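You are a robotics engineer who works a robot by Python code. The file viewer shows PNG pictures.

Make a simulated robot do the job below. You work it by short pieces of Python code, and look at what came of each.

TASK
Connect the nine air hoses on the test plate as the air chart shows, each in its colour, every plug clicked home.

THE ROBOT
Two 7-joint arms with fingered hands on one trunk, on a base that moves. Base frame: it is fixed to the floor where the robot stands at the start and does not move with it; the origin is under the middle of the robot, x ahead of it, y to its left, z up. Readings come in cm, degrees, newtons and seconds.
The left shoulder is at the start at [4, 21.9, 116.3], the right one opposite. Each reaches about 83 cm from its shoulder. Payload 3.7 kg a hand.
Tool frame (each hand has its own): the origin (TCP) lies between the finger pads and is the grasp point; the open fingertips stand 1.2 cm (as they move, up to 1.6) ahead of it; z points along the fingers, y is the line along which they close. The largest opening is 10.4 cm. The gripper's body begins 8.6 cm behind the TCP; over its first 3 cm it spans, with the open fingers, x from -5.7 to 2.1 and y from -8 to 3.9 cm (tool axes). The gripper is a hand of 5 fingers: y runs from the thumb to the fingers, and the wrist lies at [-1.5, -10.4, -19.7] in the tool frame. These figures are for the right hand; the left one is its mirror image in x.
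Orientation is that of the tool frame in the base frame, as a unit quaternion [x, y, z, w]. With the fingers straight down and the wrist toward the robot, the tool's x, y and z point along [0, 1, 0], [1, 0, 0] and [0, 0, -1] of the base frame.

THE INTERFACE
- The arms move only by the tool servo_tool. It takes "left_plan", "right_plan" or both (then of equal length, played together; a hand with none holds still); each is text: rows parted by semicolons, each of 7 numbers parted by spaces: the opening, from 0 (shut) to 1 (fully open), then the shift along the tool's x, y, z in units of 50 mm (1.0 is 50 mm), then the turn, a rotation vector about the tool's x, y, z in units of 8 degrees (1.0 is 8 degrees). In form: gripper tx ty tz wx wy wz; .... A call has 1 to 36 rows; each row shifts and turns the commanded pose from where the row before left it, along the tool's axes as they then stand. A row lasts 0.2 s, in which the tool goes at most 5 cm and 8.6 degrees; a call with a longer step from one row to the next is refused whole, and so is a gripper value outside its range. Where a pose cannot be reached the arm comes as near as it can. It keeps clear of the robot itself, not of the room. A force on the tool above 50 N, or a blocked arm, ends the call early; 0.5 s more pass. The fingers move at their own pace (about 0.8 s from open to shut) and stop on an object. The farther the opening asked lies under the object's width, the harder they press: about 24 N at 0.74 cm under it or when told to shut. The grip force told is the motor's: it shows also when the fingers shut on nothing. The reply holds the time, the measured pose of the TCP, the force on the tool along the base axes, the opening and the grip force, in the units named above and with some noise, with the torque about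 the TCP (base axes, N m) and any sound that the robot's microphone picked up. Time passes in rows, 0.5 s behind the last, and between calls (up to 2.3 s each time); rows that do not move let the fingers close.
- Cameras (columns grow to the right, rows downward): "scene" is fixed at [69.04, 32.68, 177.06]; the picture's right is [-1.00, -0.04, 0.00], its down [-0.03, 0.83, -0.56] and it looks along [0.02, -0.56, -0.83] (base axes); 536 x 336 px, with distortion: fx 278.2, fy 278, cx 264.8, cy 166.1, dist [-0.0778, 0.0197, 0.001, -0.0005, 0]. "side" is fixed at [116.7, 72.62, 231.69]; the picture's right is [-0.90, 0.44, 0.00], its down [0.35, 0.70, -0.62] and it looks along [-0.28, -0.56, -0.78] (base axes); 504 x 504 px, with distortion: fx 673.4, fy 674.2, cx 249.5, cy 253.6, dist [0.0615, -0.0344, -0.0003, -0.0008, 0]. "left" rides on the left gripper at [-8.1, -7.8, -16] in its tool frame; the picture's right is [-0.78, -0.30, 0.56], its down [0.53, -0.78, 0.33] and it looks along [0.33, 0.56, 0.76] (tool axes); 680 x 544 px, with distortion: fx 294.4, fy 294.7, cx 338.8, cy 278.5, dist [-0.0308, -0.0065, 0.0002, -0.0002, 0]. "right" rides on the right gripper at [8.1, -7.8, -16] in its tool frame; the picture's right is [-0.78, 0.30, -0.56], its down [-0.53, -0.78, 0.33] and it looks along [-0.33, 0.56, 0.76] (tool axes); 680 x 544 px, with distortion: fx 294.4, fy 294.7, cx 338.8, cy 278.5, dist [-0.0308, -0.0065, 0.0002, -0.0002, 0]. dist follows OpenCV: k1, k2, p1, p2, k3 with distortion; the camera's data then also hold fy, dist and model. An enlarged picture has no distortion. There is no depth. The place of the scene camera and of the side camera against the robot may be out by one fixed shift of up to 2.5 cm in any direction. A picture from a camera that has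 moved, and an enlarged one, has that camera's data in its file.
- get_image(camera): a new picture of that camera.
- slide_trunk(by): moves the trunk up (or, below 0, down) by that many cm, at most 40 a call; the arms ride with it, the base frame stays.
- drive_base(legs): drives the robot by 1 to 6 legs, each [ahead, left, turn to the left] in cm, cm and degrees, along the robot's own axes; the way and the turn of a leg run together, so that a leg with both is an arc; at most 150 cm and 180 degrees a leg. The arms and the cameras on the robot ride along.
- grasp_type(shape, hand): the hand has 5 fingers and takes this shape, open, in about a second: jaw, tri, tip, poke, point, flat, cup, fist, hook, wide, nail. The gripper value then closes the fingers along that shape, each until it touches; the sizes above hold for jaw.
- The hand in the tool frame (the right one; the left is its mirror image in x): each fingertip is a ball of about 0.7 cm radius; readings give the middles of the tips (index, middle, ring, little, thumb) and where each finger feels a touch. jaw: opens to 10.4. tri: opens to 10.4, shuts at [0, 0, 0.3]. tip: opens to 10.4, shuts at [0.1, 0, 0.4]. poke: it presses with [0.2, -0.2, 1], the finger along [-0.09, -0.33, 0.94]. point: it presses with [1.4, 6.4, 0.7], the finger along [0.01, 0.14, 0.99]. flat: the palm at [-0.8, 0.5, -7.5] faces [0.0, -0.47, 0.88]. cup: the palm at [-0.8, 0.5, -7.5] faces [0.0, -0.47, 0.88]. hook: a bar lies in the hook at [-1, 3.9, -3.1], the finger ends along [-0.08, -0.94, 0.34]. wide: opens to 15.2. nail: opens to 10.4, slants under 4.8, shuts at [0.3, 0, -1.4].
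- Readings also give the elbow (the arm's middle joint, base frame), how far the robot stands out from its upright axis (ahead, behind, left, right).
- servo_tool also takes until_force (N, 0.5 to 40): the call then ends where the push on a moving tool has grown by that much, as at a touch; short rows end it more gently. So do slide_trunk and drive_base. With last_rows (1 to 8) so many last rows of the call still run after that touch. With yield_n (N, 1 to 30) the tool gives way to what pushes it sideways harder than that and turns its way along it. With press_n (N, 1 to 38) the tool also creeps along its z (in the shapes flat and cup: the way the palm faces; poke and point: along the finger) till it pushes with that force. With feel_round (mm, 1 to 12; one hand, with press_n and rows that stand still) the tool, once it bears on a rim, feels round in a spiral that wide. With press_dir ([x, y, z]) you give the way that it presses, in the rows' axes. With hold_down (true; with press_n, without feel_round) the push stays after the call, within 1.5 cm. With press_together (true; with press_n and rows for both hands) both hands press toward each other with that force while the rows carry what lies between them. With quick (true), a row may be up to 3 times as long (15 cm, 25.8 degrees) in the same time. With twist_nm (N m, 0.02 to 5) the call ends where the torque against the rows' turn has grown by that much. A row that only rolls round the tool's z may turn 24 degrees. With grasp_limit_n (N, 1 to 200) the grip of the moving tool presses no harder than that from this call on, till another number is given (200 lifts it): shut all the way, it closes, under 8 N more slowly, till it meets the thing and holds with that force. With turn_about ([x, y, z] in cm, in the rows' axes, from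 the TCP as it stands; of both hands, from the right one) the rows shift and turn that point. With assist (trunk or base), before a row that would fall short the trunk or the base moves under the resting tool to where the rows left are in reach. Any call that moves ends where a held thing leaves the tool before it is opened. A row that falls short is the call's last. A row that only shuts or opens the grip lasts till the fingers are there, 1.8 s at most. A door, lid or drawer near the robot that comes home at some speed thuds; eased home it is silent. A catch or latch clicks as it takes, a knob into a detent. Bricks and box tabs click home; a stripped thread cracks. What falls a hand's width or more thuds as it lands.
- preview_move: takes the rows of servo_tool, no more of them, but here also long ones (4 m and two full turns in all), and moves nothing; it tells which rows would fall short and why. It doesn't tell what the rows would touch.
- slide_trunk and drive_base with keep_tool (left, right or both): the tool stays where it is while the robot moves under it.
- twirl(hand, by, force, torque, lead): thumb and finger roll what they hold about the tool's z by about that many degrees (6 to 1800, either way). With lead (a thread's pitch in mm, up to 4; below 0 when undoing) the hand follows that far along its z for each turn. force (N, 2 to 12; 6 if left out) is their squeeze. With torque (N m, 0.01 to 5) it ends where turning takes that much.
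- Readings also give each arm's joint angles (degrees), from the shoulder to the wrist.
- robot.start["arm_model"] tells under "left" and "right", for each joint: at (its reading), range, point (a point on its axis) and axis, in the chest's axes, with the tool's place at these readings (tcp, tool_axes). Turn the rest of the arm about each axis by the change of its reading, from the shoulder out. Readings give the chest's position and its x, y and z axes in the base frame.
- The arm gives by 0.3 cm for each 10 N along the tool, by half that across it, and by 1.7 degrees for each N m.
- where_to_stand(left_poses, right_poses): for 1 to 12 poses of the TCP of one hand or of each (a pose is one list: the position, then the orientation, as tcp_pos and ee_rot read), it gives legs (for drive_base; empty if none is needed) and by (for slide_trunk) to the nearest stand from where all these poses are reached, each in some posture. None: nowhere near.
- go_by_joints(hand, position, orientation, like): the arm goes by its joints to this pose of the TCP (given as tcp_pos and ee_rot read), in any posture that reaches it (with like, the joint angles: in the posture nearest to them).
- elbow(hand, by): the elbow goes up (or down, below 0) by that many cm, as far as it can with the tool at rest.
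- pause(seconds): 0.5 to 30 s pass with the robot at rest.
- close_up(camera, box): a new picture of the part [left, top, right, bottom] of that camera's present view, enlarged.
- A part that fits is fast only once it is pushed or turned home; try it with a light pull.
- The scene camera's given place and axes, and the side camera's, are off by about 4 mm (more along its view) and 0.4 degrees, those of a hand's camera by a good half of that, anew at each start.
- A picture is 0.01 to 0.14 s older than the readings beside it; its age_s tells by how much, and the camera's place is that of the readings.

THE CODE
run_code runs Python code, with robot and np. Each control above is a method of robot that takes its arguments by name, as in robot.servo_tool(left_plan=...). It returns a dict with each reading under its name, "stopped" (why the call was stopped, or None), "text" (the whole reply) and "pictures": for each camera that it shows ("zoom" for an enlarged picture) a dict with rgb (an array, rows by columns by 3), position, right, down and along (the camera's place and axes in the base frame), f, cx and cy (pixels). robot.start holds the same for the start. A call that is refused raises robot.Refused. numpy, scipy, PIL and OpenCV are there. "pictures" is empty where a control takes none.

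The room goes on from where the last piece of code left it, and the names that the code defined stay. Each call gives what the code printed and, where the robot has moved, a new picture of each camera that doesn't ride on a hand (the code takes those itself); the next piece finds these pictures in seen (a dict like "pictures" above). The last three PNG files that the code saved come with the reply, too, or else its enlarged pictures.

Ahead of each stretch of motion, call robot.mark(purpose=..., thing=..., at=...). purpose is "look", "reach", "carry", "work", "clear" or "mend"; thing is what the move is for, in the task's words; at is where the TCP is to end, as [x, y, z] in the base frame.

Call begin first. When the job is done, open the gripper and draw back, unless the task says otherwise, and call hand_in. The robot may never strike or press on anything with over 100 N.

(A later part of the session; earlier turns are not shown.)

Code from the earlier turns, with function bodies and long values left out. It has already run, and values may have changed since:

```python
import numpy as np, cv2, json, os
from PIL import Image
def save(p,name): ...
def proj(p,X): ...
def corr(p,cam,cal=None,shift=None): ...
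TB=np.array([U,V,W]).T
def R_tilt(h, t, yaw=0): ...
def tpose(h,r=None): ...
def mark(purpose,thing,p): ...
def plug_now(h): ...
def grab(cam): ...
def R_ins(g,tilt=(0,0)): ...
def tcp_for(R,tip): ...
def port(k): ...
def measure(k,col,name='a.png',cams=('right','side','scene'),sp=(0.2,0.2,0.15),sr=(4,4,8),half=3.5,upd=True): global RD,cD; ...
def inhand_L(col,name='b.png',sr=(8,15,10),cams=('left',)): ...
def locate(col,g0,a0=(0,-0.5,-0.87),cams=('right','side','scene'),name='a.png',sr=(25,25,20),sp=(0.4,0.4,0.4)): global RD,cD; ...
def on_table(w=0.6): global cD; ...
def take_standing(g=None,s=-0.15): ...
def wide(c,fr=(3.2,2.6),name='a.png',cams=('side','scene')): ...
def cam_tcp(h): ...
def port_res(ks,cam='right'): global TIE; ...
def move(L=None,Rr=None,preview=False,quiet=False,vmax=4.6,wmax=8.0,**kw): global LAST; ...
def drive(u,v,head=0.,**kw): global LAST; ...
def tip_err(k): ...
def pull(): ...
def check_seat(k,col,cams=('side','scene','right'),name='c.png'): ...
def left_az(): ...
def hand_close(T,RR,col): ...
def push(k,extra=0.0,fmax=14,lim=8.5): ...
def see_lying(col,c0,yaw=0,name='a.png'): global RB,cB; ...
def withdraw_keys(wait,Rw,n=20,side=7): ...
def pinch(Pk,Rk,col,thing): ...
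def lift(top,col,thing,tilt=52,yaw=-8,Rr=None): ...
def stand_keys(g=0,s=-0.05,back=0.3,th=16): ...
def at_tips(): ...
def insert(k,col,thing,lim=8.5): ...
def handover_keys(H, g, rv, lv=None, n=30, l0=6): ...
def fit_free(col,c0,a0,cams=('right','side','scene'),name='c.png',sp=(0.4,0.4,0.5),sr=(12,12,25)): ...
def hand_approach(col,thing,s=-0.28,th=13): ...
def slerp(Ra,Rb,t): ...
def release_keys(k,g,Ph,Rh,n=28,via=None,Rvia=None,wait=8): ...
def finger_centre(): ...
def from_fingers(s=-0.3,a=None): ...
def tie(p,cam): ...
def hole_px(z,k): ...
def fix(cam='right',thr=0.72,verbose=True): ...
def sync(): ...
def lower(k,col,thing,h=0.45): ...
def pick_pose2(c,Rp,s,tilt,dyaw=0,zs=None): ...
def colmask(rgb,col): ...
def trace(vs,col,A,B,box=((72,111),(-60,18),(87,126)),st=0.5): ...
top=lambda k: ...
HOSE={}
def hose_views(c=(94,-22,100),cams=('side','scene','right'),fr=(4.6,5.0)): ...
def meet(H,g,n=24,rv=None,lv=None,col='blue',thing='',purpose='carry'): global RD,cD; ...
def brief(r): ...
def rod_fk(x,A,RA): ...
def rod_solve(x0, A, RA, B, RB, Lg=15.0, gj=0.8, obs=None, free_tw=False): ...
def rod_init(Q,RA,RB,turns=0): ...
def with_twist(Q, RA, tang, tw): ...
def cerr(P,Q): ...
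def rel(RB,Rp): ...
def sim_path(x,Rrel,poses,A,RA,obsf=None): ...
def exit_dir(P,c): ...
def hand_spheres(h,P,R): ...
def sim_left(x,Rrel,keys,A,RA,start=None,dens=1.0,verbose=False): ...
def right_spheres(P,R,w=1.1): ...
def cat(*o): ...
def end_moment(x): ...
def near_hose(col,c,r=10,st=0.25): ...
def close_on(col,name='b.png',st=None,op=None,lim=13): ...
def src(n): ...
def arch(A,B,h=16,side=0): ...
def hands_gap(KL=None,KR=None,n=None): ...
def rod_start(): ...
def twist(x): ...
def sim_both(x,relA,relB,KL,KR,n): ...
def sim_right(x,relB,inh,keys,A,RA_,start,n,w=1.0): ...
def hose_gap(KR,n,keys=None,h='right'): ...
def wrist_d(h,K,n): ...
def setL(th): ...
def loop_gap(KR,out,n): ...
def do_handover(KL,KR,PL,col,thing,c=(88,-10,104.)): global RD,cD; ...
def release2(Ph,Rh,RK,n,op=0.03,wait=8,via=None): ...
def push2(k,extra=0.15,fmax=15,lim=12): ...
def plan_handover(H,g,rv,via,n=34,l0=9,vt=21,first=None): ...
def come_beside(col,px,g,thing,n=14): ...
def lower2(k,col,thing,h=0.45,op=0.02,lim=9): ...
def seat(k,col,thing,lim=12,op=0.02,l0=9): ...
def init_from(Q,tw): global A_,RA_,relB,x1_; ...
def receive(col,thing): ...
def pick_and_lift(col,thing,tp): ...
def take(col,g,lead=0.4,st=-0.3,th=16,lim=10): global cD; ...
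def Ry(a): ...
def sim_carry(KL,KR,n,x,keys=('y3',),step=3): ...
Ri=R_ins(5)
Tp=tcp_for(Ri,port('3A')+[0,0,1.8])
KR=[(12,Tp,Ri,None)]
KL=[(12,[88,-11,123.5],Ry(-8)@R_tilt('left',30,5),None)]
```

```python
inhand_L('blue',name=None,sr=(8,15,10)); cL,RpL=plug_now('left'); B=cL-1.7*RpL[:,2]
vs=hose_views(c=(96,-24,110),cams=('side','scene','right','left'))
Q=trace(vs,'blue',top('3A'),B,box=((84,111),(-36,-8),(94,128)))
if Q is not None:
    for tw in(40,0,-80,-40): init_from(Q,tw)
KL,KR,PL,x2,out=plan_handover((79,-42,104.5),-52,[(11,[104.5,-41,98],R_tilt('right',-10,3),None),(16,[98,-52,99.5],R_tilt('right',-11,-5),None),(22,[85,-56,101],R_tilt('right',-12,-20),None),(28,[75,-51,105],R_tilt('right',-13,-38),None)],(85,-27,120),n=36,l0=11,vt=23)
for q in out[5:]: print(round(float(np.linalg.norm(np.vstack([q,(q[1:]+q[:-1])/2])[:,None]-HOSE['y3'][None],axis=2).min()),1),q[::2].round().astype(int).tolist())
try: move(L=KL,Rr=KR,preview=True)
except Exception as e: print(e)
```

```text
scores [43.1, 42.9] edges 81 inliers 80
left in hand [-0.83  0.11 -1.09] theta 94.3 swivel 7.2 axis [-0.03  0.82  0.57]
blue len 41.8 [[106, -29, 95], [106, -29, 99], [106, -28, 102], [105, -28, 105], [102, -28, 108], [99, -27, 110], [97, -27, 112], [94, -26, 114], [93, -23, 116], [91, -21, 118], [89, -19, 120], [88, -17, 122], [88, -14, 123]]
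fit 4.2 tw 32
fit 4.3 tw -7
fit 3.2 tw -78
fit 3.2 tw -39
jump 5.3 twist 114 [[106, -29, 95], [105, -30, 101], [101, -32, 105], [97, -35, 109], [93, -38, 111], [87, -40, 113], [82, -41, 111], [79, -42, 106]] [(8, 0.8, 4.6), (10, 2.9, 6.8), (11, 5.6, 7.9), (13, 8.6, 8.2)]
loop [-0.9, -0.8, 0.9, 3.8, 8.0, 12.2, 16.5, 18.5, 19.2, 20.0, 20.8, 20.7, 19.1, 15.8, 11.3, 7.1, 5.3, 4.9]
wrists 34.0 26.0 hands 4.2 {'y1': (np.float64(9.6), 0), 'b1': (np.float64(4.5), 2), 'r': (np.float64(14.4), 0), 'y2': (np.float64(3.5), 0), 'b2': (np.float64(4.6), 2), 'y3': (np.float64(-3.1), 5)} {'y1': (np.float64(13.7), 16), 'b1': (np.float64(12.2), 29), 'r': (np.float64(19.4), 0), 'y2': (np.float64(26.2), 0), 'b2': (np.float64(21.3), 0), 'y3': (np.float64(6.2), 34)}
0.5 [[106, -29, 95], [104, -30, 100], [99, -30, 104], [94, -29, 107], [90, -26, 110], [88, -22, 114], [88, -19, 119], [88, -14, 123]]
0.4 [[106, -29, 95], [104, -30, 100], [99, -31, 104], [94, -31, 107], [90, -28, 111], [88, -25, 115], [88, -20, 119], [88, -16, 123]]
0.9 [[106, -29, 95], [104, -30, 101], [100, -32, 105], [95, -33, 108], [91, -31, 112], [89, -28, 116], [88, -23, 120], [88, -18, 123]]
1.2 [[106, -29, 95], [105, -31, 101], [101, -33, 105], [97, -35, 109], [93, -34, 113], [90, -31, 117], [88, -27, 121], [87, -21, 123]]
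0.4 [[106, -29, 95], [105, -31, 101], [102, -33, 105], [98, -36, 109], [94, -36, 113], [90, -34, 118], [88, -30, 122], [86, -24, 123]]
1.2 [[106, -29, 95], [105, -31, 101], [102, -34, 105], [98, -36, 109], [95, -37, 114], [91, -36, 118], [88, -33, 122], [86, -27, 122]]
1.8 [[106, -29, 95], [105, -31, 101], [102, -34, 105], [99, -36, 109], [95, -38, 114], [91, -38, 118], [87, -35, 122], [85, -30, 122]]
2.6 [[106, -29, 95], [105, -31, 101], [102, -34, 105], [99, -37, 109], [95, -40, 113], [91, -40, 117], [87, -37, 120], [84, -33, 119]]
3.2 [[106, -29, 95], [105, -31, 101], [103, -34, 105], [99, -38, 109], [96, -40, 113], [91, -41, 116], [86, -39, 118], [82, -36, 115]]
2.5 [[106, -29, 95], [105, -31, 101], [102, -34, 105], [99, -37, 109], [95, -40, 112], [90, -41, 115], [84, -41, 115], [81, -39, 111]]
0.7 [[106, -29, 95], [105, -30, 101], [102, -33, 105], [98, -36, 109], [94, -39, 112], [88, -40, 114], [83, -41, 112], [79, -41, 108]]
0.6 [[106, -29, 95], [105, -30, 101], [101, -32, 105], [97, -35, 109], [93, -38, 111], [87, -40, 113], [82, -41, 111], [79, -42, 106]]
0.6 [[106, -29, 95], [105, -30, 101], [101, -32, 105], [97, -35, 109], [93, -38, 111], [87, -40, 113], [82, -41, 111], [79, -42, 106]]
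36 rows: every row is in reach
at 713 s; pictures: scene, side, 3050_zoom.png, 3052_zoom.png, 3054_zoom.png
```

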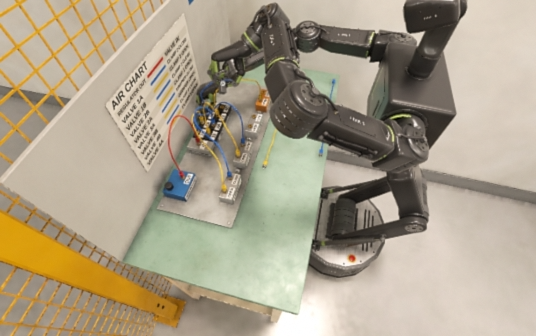

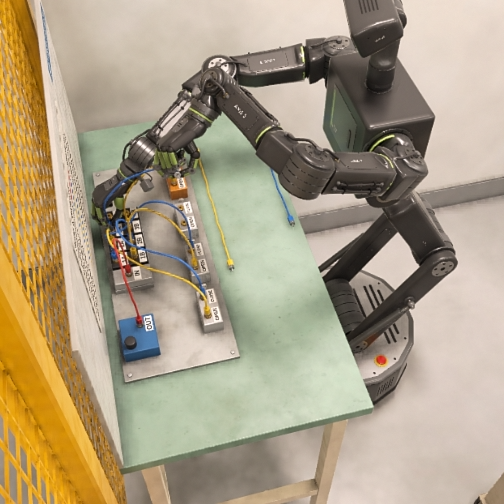

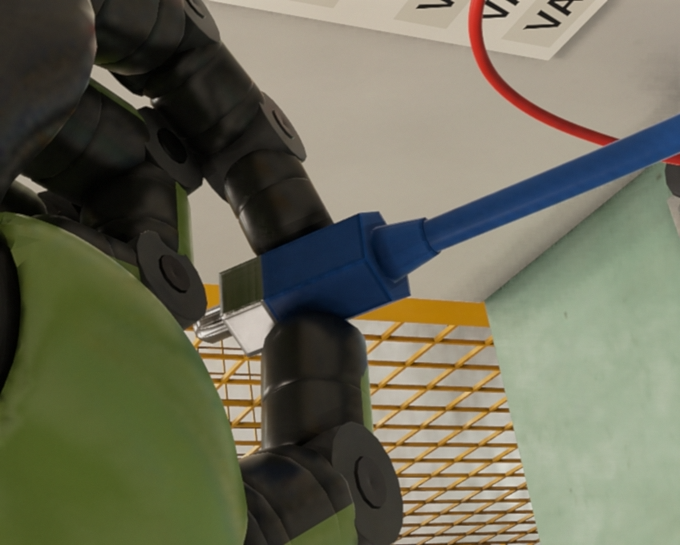

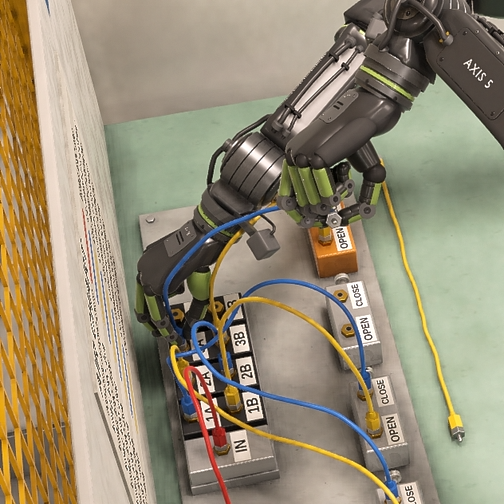

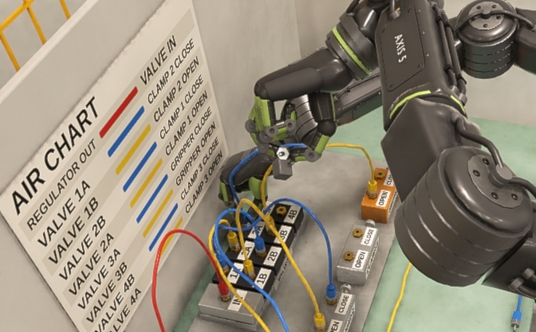

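```python
KL,KR,PL,x2,out=plan_handover((80.5,-43,107),-52,[(11,[104.5,-40,98],R_tilt('right',-10,3),None),(16,[98,-49.5,99.5],R_tilt('right',-11,-5),None),(22,[86,-53,102],R_tilt('right',-12,-20),None),(28,[77,-50.5,107],R_tilt('right',-13,-38),None)],(85,-27,121),n=36,l0=11,vt=23)
do_handover(KL,KR,PL,'blue','blue hose, second plug to the right hand',c=(92,-38,103.))
```

```text
jump 5.1 twist 117 [[106, -29, 95], [105, -30, 101], [102, -33, 105], [99, -36, 109], [94, -38, 112], [89, -41, 114], [84, -42, 114], [80, -43, 109]] [(9, 0.9, 4.6), (11, 3.1, 6.6), (12, 5.9, 7.5), (14, 8.9, 7.4)]
loop [-0.9, -0.8, 0.9, 3.6, 7.2, 10.9, 14.6, 16.2, 16.7, 17.4, 18.1, 18.2, 17.1, 14.3, 10.3, 6.7, 5.2, 5.0]
wrists 35.0 29.0 hands 3.9 {'y1': (np.float64(9.6), 0), 'b1': (np.float64(4.5), 2), 'r': (np.float64(14.4), 0), 'y2': (np.float64(3.5), 0), 'b2': (np.float64(4.6), 2), 'y3': (np.float64(-3.1), 5)} {'y1': (np.float64(13.8), 15), 'b1': (np.float64(12.7), 29), 'r': (np.float64(19.4), 0), 'y2': (np.float64(26.2), 0), 'b2': (np.float64(21.3), 0), 'y3': (np.float64(5.1), 34)}
36 rows: every row is in reach
t=721.6 stopped=None
 l P[ 80.96 -43.95 106.68] e[159.1 -81.3 121.6] F[-0.1  0.6  0.2] w=0.69 gf=24.0 q[ 42  -2 -80 100 -42 -76 172]
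 r P[ 76.13 -46.43 111.3 ] e[-48.9  11.    0.1] F[0.8 0.5 0.5] w=2.63 gf=0.0 q[ 116   50  -99  131   74 -102  128]
  | left_touch: [[-0.43, 0.55, -1.49], -, -, -, [-0.16, -0.79, -1.51]]
  elbows [59. -6. 99.] [ 57. -70. 131.]
  off target {'left': array([-0.08,  0.08,  0.41]), 'right': array([ 0.08, -0.07,  0.15])}
fix right [-0.02  0.05  0.  ] raw-cam [-0.01 -0.03 -0.02] {'C3O': (0.87, 0.02), 'C3C': (0.85, 0.01)}
scores [43.2, 42.6] edges 79 inliers 71
left in hand [-0.87  0.16 -1.08] theta 94.1 swivel 2.7 axis [-0.06 -0.06 -1.  ]
scores [138.8, 138.6] edges 321 inliers 260
plug [ 80.14 -42.72 107.55] [-0.07 -0.06 -1.  ] in hand [ 4.62 -0.09  4.73] [-0.28 -0.    0.96] tips in plug frame [array([-0.65, -5.12, -3.14]), array([-0.14, -6.72, -2.61]), array([ 3.53, -4.87, -2.99])]
at 722 s; pictures: scene, side, a.png, b.png, c.png
```

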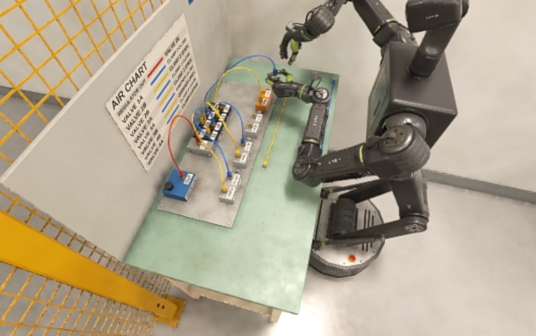

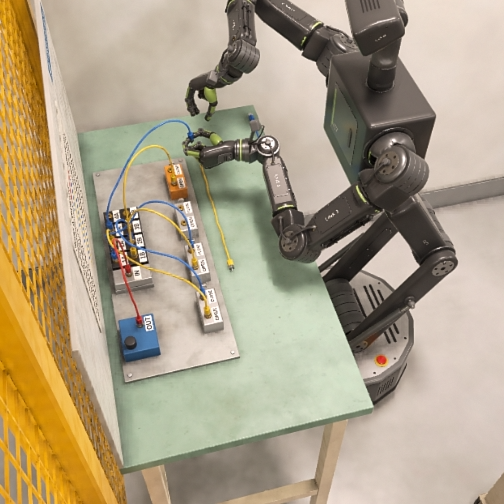

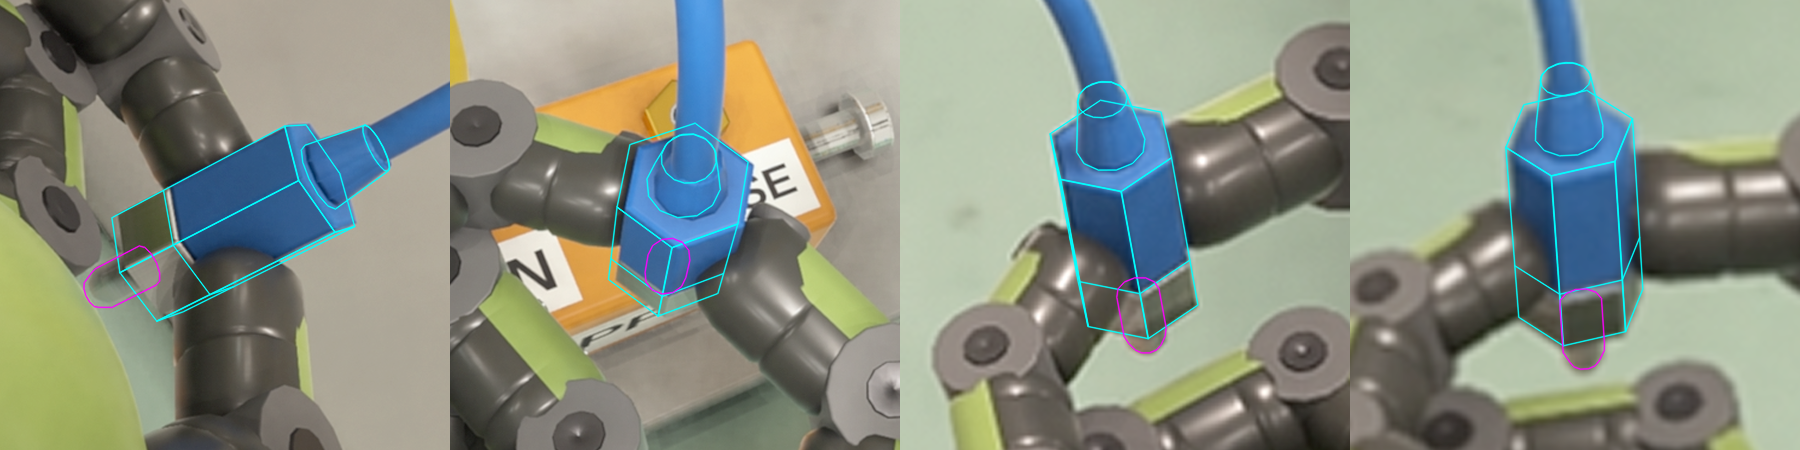

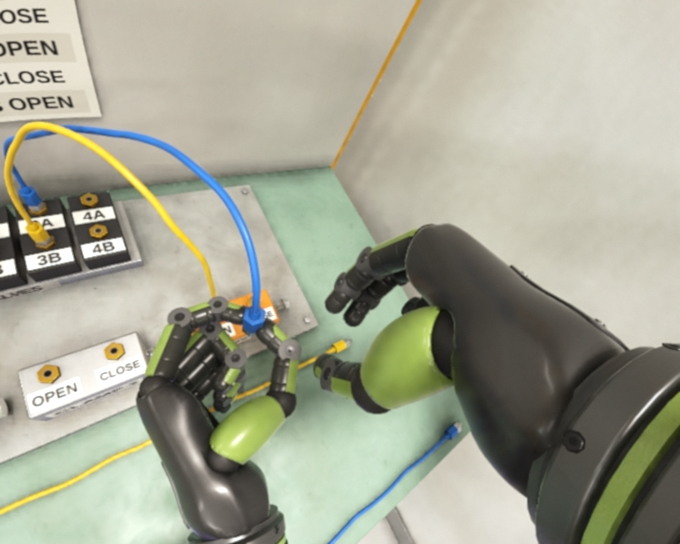

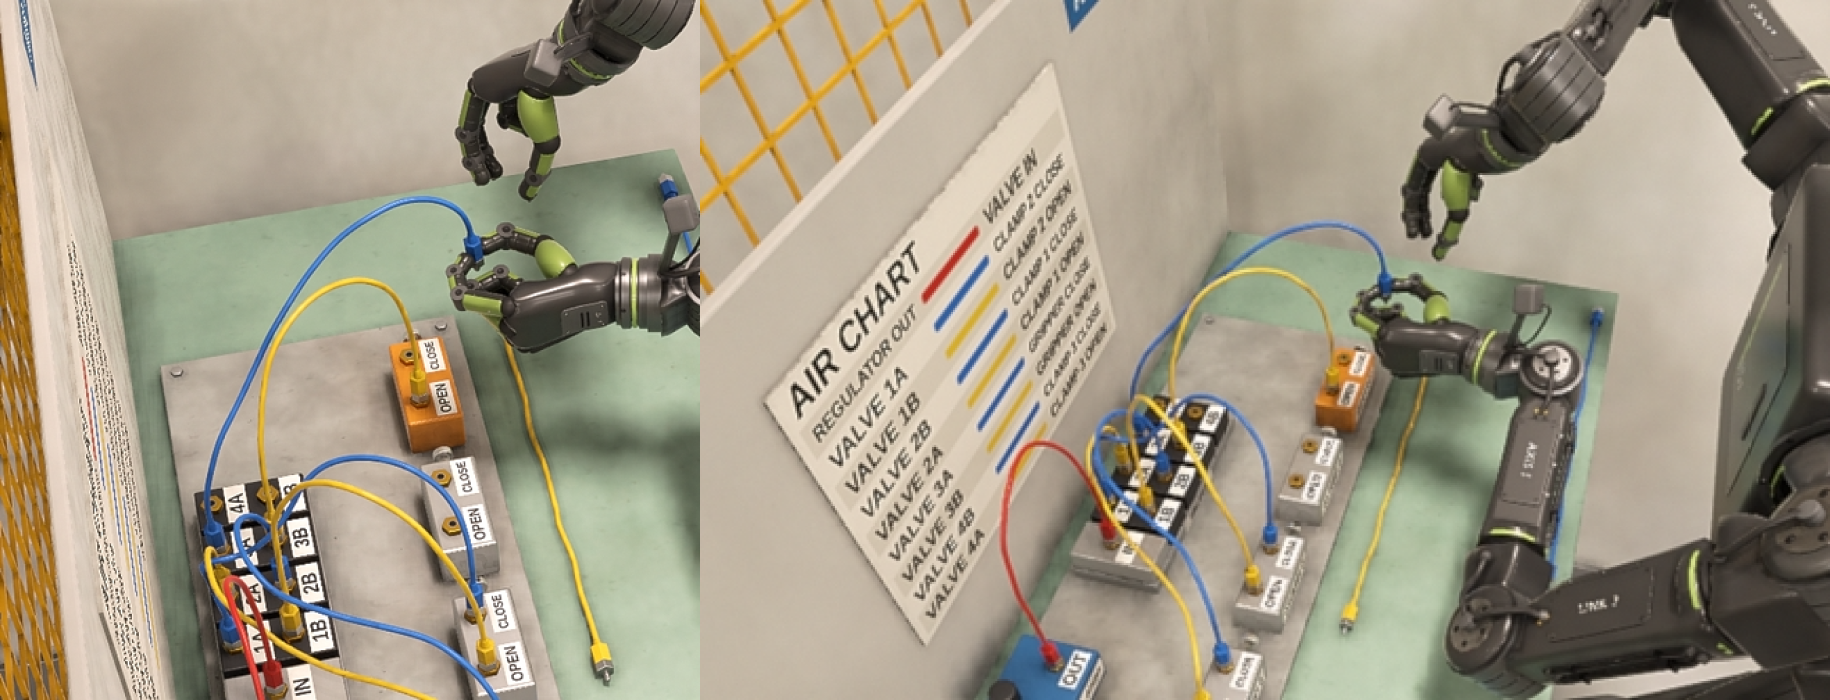

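```python
receive('blue','blue hose plug for gripper CLOSE')
```

```text
g -52.89474312402146 gap [0.15 1.02 0.79 0.04 0.45 0.57]
scores [46.7, 46.5] edges 167 inliers 130
plug [ 80.06 -42.94 107.34] [-0.03 -0.06 -1.  ] in hand [-0.34  0.32  1.  ] [-0.2   0.03  0.98] tips in plug frame [array([-1.79,  0.59, -0.65]), array([-1.17, -1.08, -0.39]), array([ 1.92,  0.84, -0.79])]
at tips [-0.21  0.3 ] s -0.65 axis [-0.2   0.03  0.98]
at tips [-0.21  0.3 ] s -0.65 axis [-0.2   0.03  0.98]
t=727.1 stopped=None
 l P[ 80.97 -44.08 106.66] e[159.  -81.3 121.5] F[ 0.1 -1.  -1. ] w=0.64 gf=23.7 q[ 43  -2 -80 100 -42 -76 172]
 r P[ 80.02 -42.85 108.01] e[-52.8   7.9   0.2] F[-0.   1.4  0.6] w=0.93 gf=11.2 q[ 114   38 -106  119   74 -100  133]
  | left_touch: [[-0.47, 0.56, -1.35], -, -, -, [-0.3, -0.85, -1.4]]
  | right_touch: [[0.68, 0.68, 0.48], [-0.82, 0.65, 0.52], -, -, [0.1, -0.64, 0.28]]
  elbows [60. -6. 99.] [ 62. -64. 132.]
  off target {'right': array([ 0.06, -0.07, -0.05])}
scores [45.3, 45.3] edges 128 inliers 108
plug [ 80.2  -42.99 107.4 ] [-0.1   0.04 -0.99] in hand [0.   0.21 0.6 ] [-0.19 -0.09  0.98] tips in plug frame [array([-0.76,  0.53, -0.59]), array([-0.53, -1.17, -0.17]), array([ 1.29,  0.4 , -0.27])]
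at tips [0.05 0.23] s -0.25 axis [-0.19 -0.09  0.98]
[ 0.84  0.81  0.22 -0.9   1.09  0.34  0.05 -1.11  0.21]
at 727 s; pictures: scene, side, a.png, b.png, c.png
```

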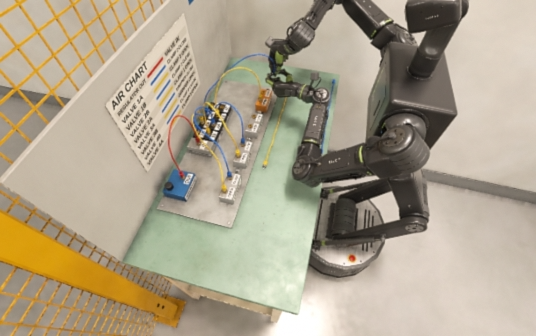

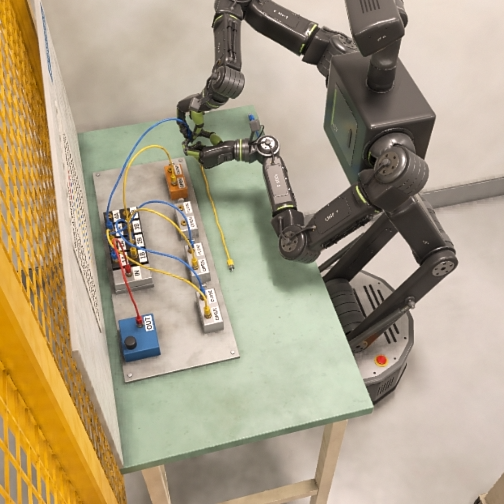

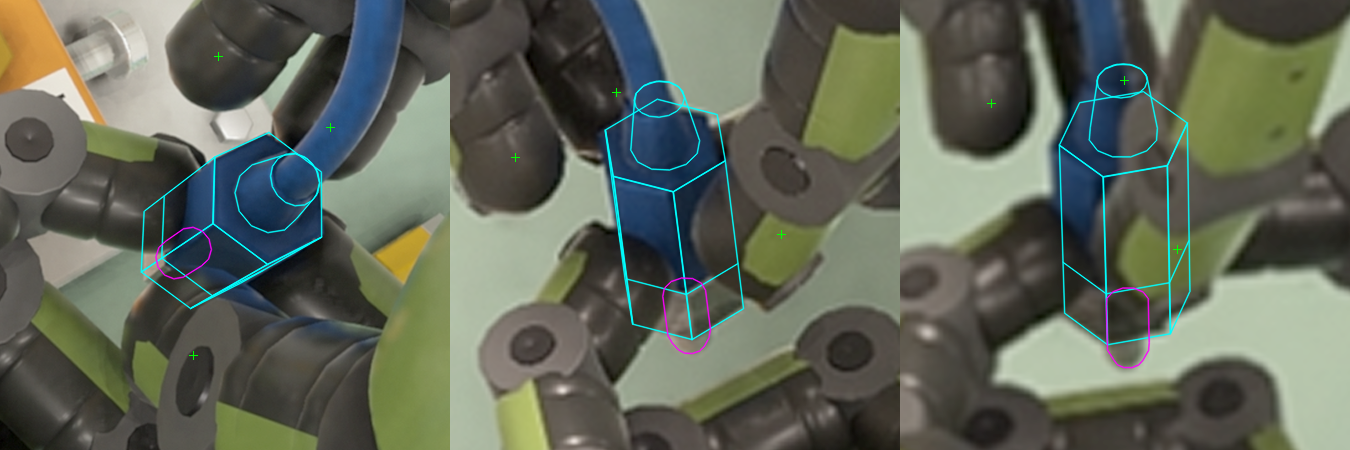

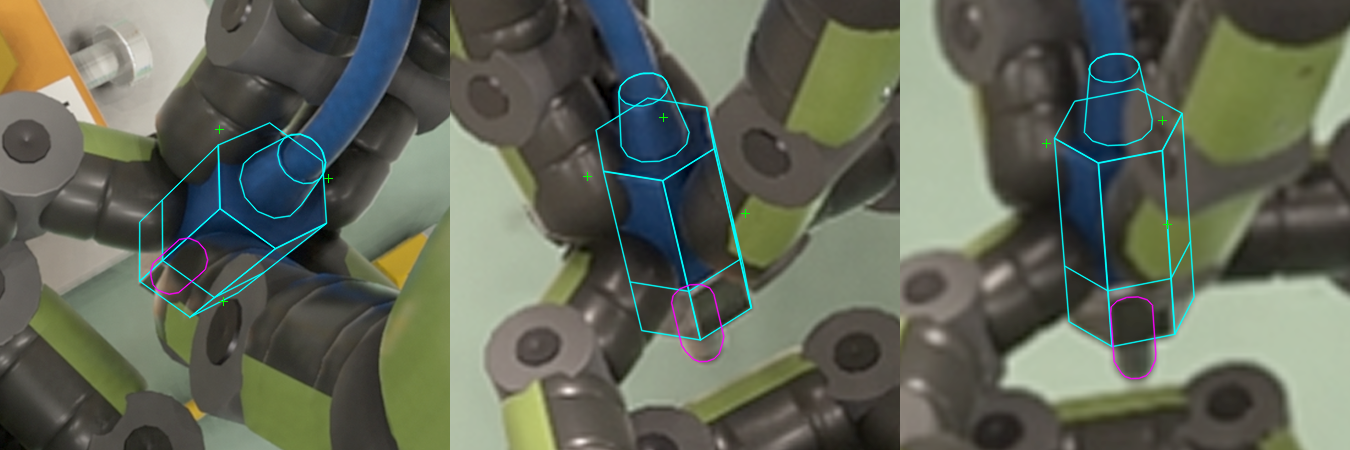

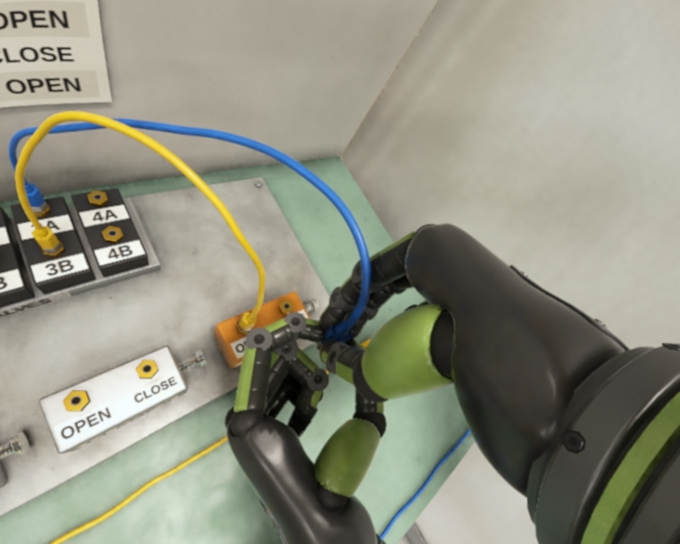

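```python
Ri=R_ins(-42); Tp=tcp_for(Ri,port('GC')+[0,0,2.0])
RK=[(16,[84,-48,103],slerp(tpose('right')[1],Ri,0.7),None),(22,Tp,Ri,None),(28,Tp,Ri,None)]
KL,KR=release2([76,-13,95],R_tilt('left',0,0),RK,28,op=0.04,via=[74.5,-24,103],wait=9)
print(hands_gap(KL,KR).min(),hose_gap(KR,28),hose_gap(KL,28,h='left'),wrist_d('left',KL,28).min(),wrist_d('right',KR,28).min())
if move(L=KL,Rr=KR,preview=True):
    mark('carry','blue hose plug for gripper CLOSE',Tp)
    move(L=KL,Rr=KR,grasp_limit_n=10); fix(thr=0.6)
    measure('GC','blue',name='a.png',sr=(8,8,10)); save(grab('right'),'b.png'); wide([94,-36,102.],fr=(5.6,4.4),name='c.png')
```

```text
2.8 {'y1': (np.float64(28.9), 0), 'b1': (np.float64(21.7), 0), 'r': (np.float64(37.2), 0), 'y2': (np.float64(29.6), 22), 'b2': (np.float64(26.8), 22), 'y3': (np.float64(3.6), 22)} {'y1': (np.float64(5.7), 28), 'b1': (np.float64(6.2), 28), 'r': (np.float64(21.8), 28), 'y2': (np.float64(11.7), 28), 'b2': (np.float64(10.0), 28), 'y3': (np.float64(5.2), 0)} 25.0 35.0
28 rows: every row is in reach
t=734.2 stopped=None
 l P[ 75.94 -12.88  94.9 ] e[-0.  -0.3  0.1] F[-0.2  0.1  0.2] w=2.77 gf=0.1 q[ 62  44 -75 130  34 -92  79]
 r P[ 85.81 -48.13  96.86] e[-41.   10.8  -5.6] F[ 0.6  0.1 -0.1] w=0.40 gf=0.3 q[ 101   45 -117  115   45  -80  126]
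  | right_touch: [[0.7, 0.71, 0.28], [-0.48, 0.64, 0.57], -, -, [0.21, -0.62, 0.42]]
  elbows [ 60.  17. 111.] [ 61. -68. 126.]
  off target {'left': array([-0.06,  0.12, -0.1 ]), 'right': array([-0.06, -0.18,  0.  ])}
fix right [0.01 0.18 0.  ] raw-cam [-0.05  0.    0.02] {'4A': (0.9, 0.02), '4B': (0.89, 0.01), 'C3C': (0.77, 0.01), 'GC': (0.83, 0.02)}
scores [57.1, 56.1] edges 146 inliers 126
axis [-0.03  0.06 -1.  ] in hand [0.05 0.15 0.69] [-0.17 -0.16  0.97] tip-port [-0.14  0.22  1.93]
at 734 s; pictures: scene, side, a.png, b.png, c.png
```

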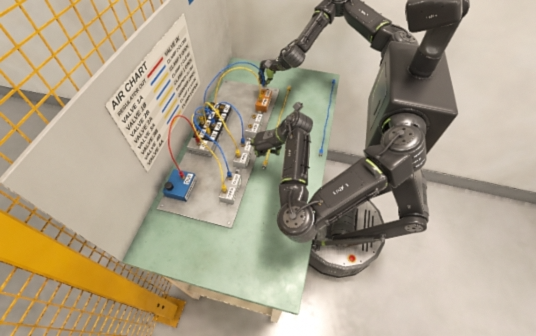

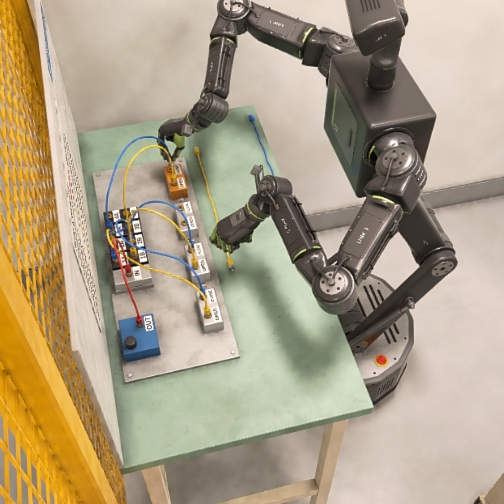

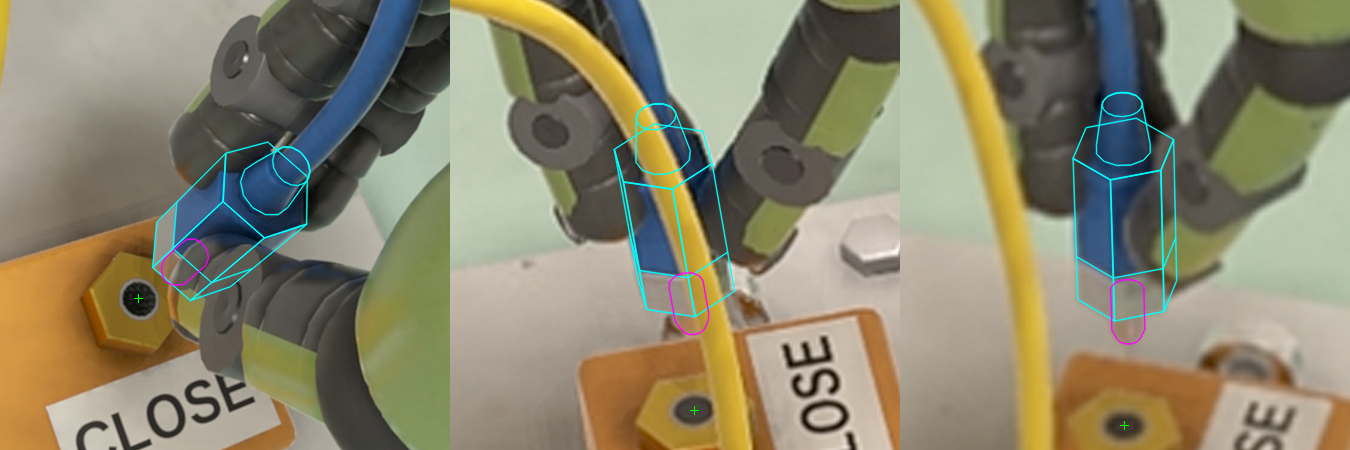

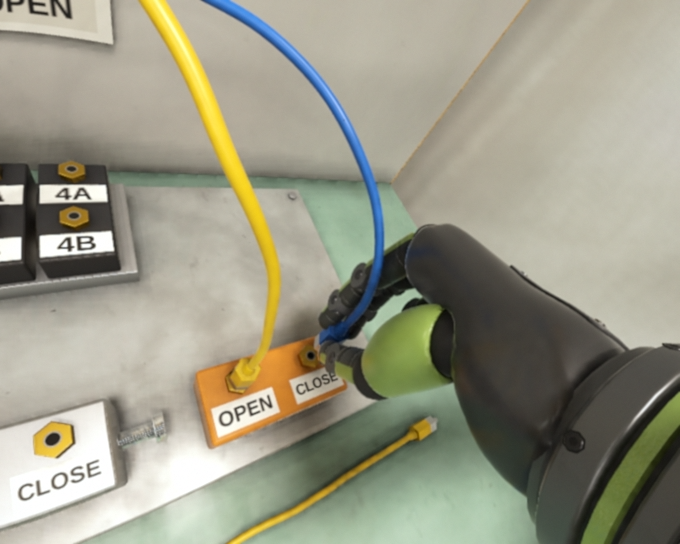

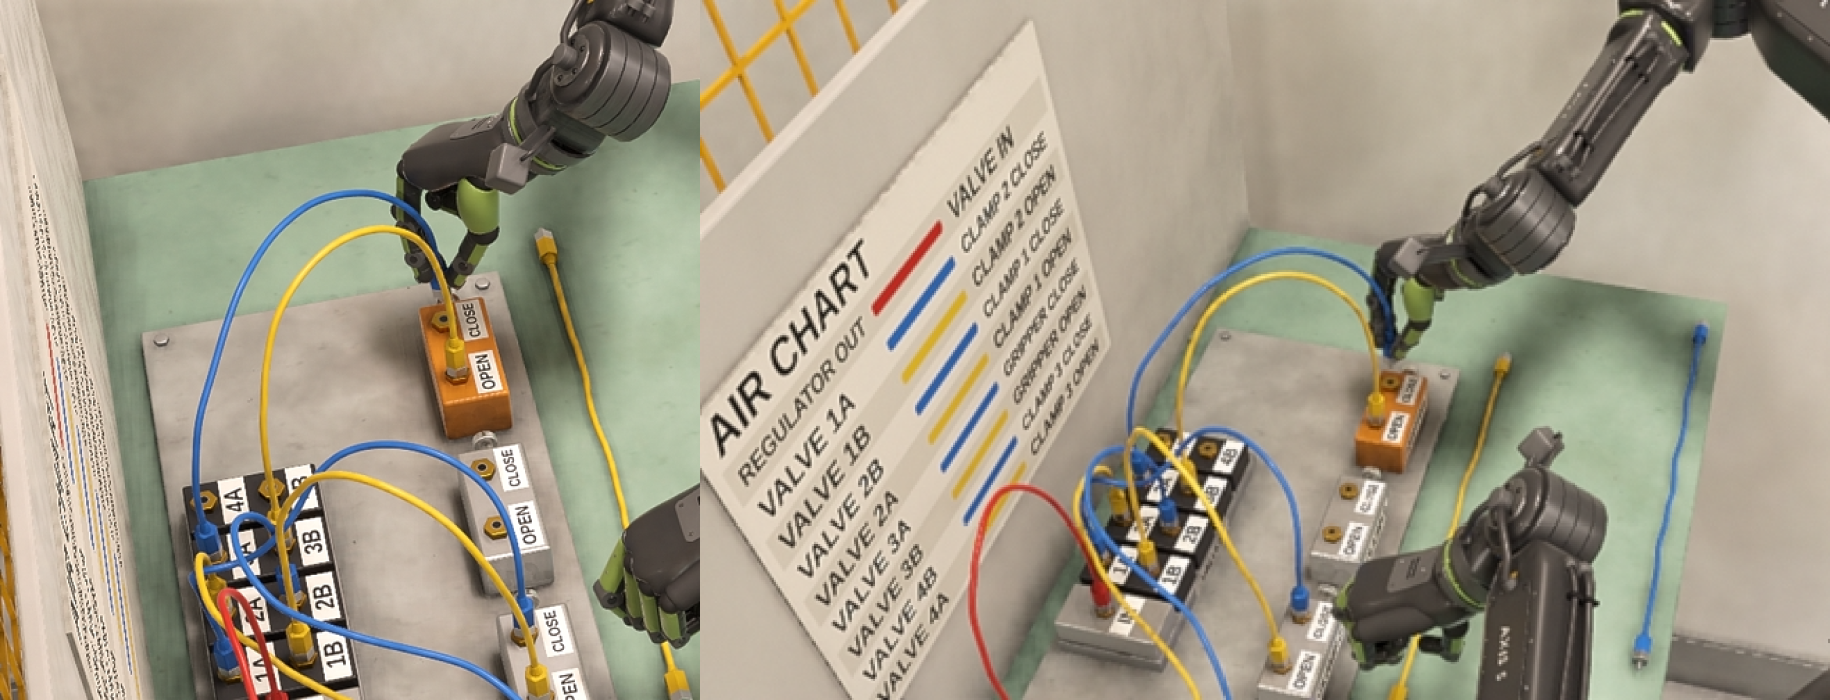

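```python
seat('GC','blue','blue hose plug into gripper CLOSE',op=0.0,l0=6)
```

```text
fix right [0.11 0.02 0.18] raw-cam [-0.08 -0.02 -0.08] {'4A': (0.91, 0.02), '4B': (0.9, 0.01), 'C3C': (0.8, 0.0), 'GC': (0.61, 0.02)}
scores [66.5, 65.3] edges 152 inliers 137
axis [ 0.01  0.01 -1.  ] in hand [0.05 0.15 0.78] [-0.15 -0.16  0.98] tip-port [0.15 0.   0.4 ]
grip 0.24 4.3 [ 0.89  0.72  0.39 -0.77  0.96  0.48 -0.01 -1.11  0.27]
err [0.15 0.   0.4 ] [-0.1  -0.94  0.1 ]
t=738.6 stopped=stopped in row 12 (right hand): the force on the tool changed by as much as was asked; the commanded pose now lies on the row's line, as far along as the tool got
 l P[ 75.93 -12.89  94.92] e[-0.  -0.4  0. ] F[-0.7 -0.7 -0.2] w=2.77 gf=0.0 q[ 62  44 -75 130  34 -92  79]
 r P[ 85.6  -48.17  93.93] e[-40.3   9.6  -9.7] F[-0.8 -1.2  3.2] w=0.06 gf=12.3 q[  97   42 -120  115   37  -82  130]
  | right_touch: [[0.86, 0.55, 0.11], [-0.39, 0.64, 0.82], -, -, [0.12, -0.4, 0.46]]
  | heard: snap
  | stopped in row 12 (right hand): the force on the tool changed by as much as was asked; the commanded pose now lies on the row's line, as far along as the tool got
  elbows [ 60.  17. 111.] [ 62. -67. 124.]
  off target {'right': array([-0.08, -0.15,  0.86])}
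[ 0.9   0.65  0.37 -0.77  0.96  0.48  0.   -0.88  0.31]
snap True
pull [-1.4  -0.1  -1.79] moved [0.12 0.07 0.13] w 0.04 []
scores [55.1, 54.8] edges 137 inliers 102
axis [ 0.    0.03 -1.  ] in hand [0.03 0.27 0.86] [-0.14 -0.18  0.97] tip-port [-0.   -0.12 -1.03]
at 740 s; pictures: scene, side, a.png, b.png, c.png
```

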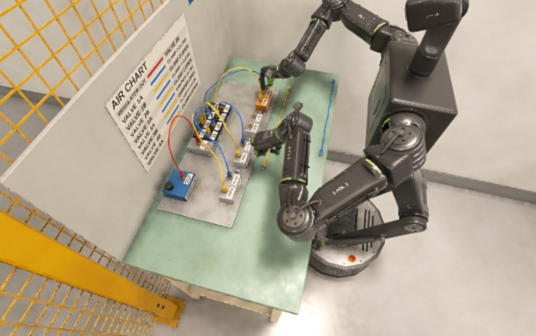

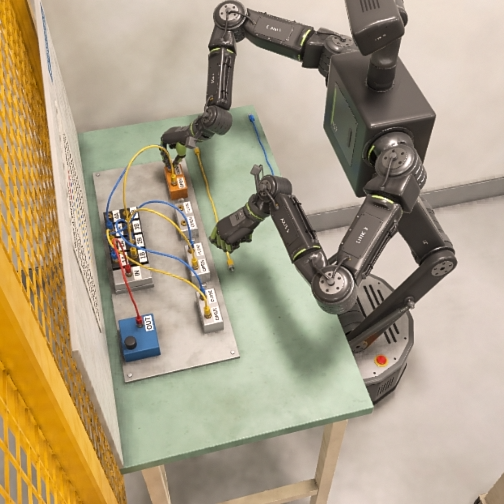

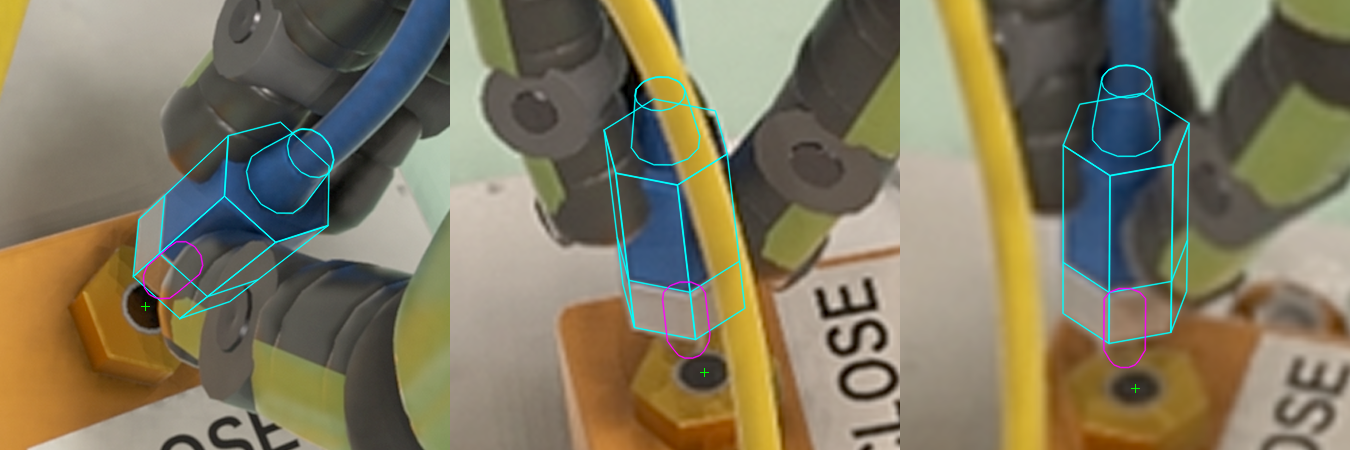

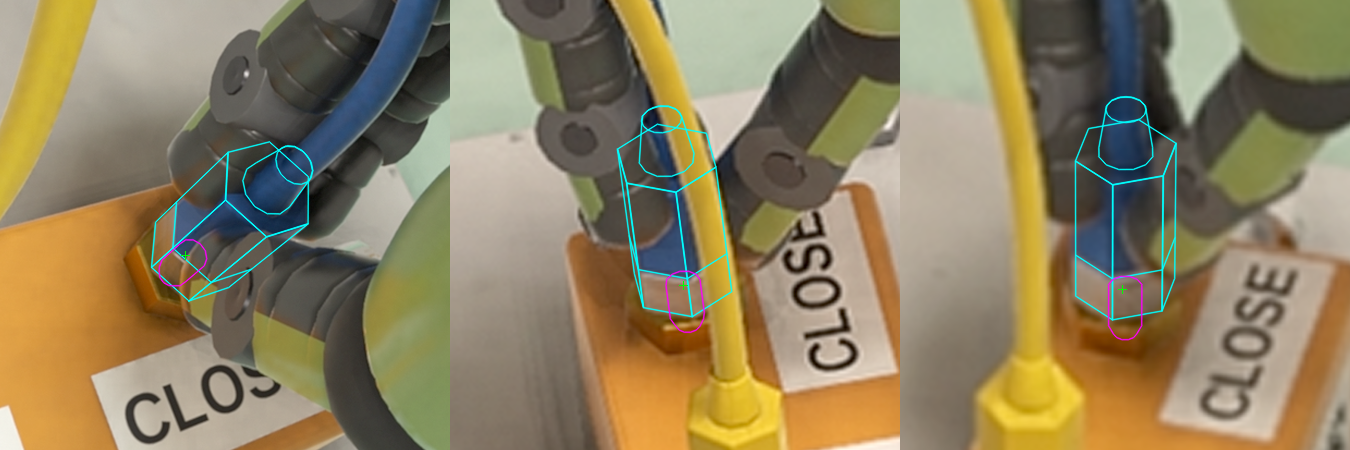

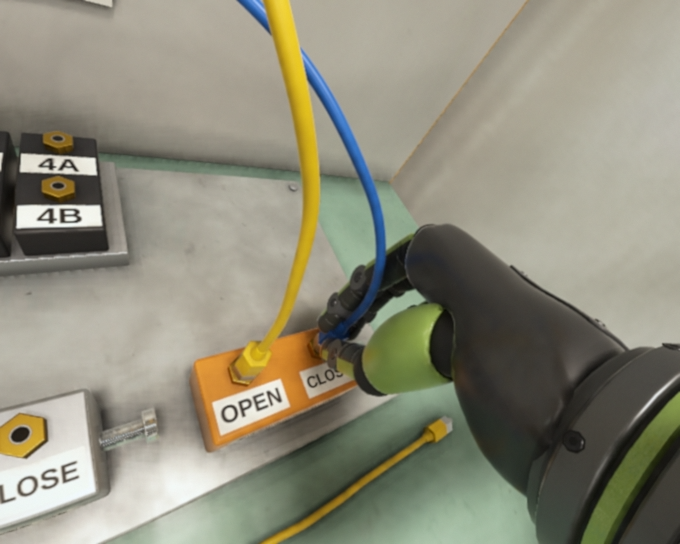

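```python
K=withdraw_keys([73,-40,102],R_tilt('right',0,-5),n=18,side=6)
print(hands_gap(None,K).min(),wrist_d('right',K,18).min(),hose_gap(K,18,keys=['y3']))
if move(Rr=K,preview=True):
    mark('clear','blue hose plug in gripper CLOSE',K[-1][1]); move(Rr=K)
    check_seat('GC','blue',name=None)
    vs=hose_views(c=(94,-34,100)); HOSE['y3']=trace(vs,'yellow',top('3B'),top('GO'),box=((78,111),(-55,-22),(92,116))); HOSE['b3']=trace(vs,'blue',top('3A'),top('GC'),box=((78,111),(-58,-26),(92,116)))
    wide([94,-33,100.],fr=(5.6,4.4),name='a.png')
    see_lying('yellow',(76.6,-14),0,name='c.png'); p=corr(grab('left'),'left'); im=np.asarray(p['rgb']).astype(np.uint8).copy()
    for u,c in((79,(255,0,0)),(80,(0,255,0)),(81,(0,0,255))):
        for v in np.arange(-30,0,1.):
            x,y=np.ravel(proj(p,(TB@np.array([u,v,86.]))[None])); cv2.circle(im,(int(x),int(y)),1,c,-1)
    Image.fromarray(im).resize((1360,1088)).save('b.png')
```

```text
8.3 26.0 {'y3': (np.float64(3.6), 2)}
19 rows: every row is in reach
t=744.8 stopped=None
 l P[ 75.92 -12.87  94.91] e[-0.  -0.3  0.1] F[-0.8 -0.3  0.4] w=2.77 gf=0.0 q[ 62  44 -75 130  34 -92  79]
 r P[ 72.87 -39.95 102.17] e[-5.1 -0.3 -0.3] F[-0.   0.5 -0.2] w=2.75 gf=0.2 q[ 112   46 -114  139   56  -80  103]
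  elbows [ 60.  17. 111.] [ 60. -69. 130.]
  off target {'right': array([-0.13,  0.05,  0.17])}
scores [82.1, 82.0] edges 172 inliers 132
GC tip-port [ 0.01 -0.   -0.84]
yellow len 41.5 [[101, -29, 95], [101, -29, 98], [101, -30, 102], [100, -31, 105], [99, -33, 108], [97, -34, 110], [94, -37, 110], [92, -39, 110], [89, -40, 108], [88, -41, 105], [87, -42, 102], [86, -42, 99], [86, -42, 95]]
blue no path
scores [151.7, 151.6] edges 283 inliers 218
[ 76.56 -13.78  86.65] [-0.02  1.   -0.01]
at 745 s; pictures: scene, side, a.png, c.png, b.png
```

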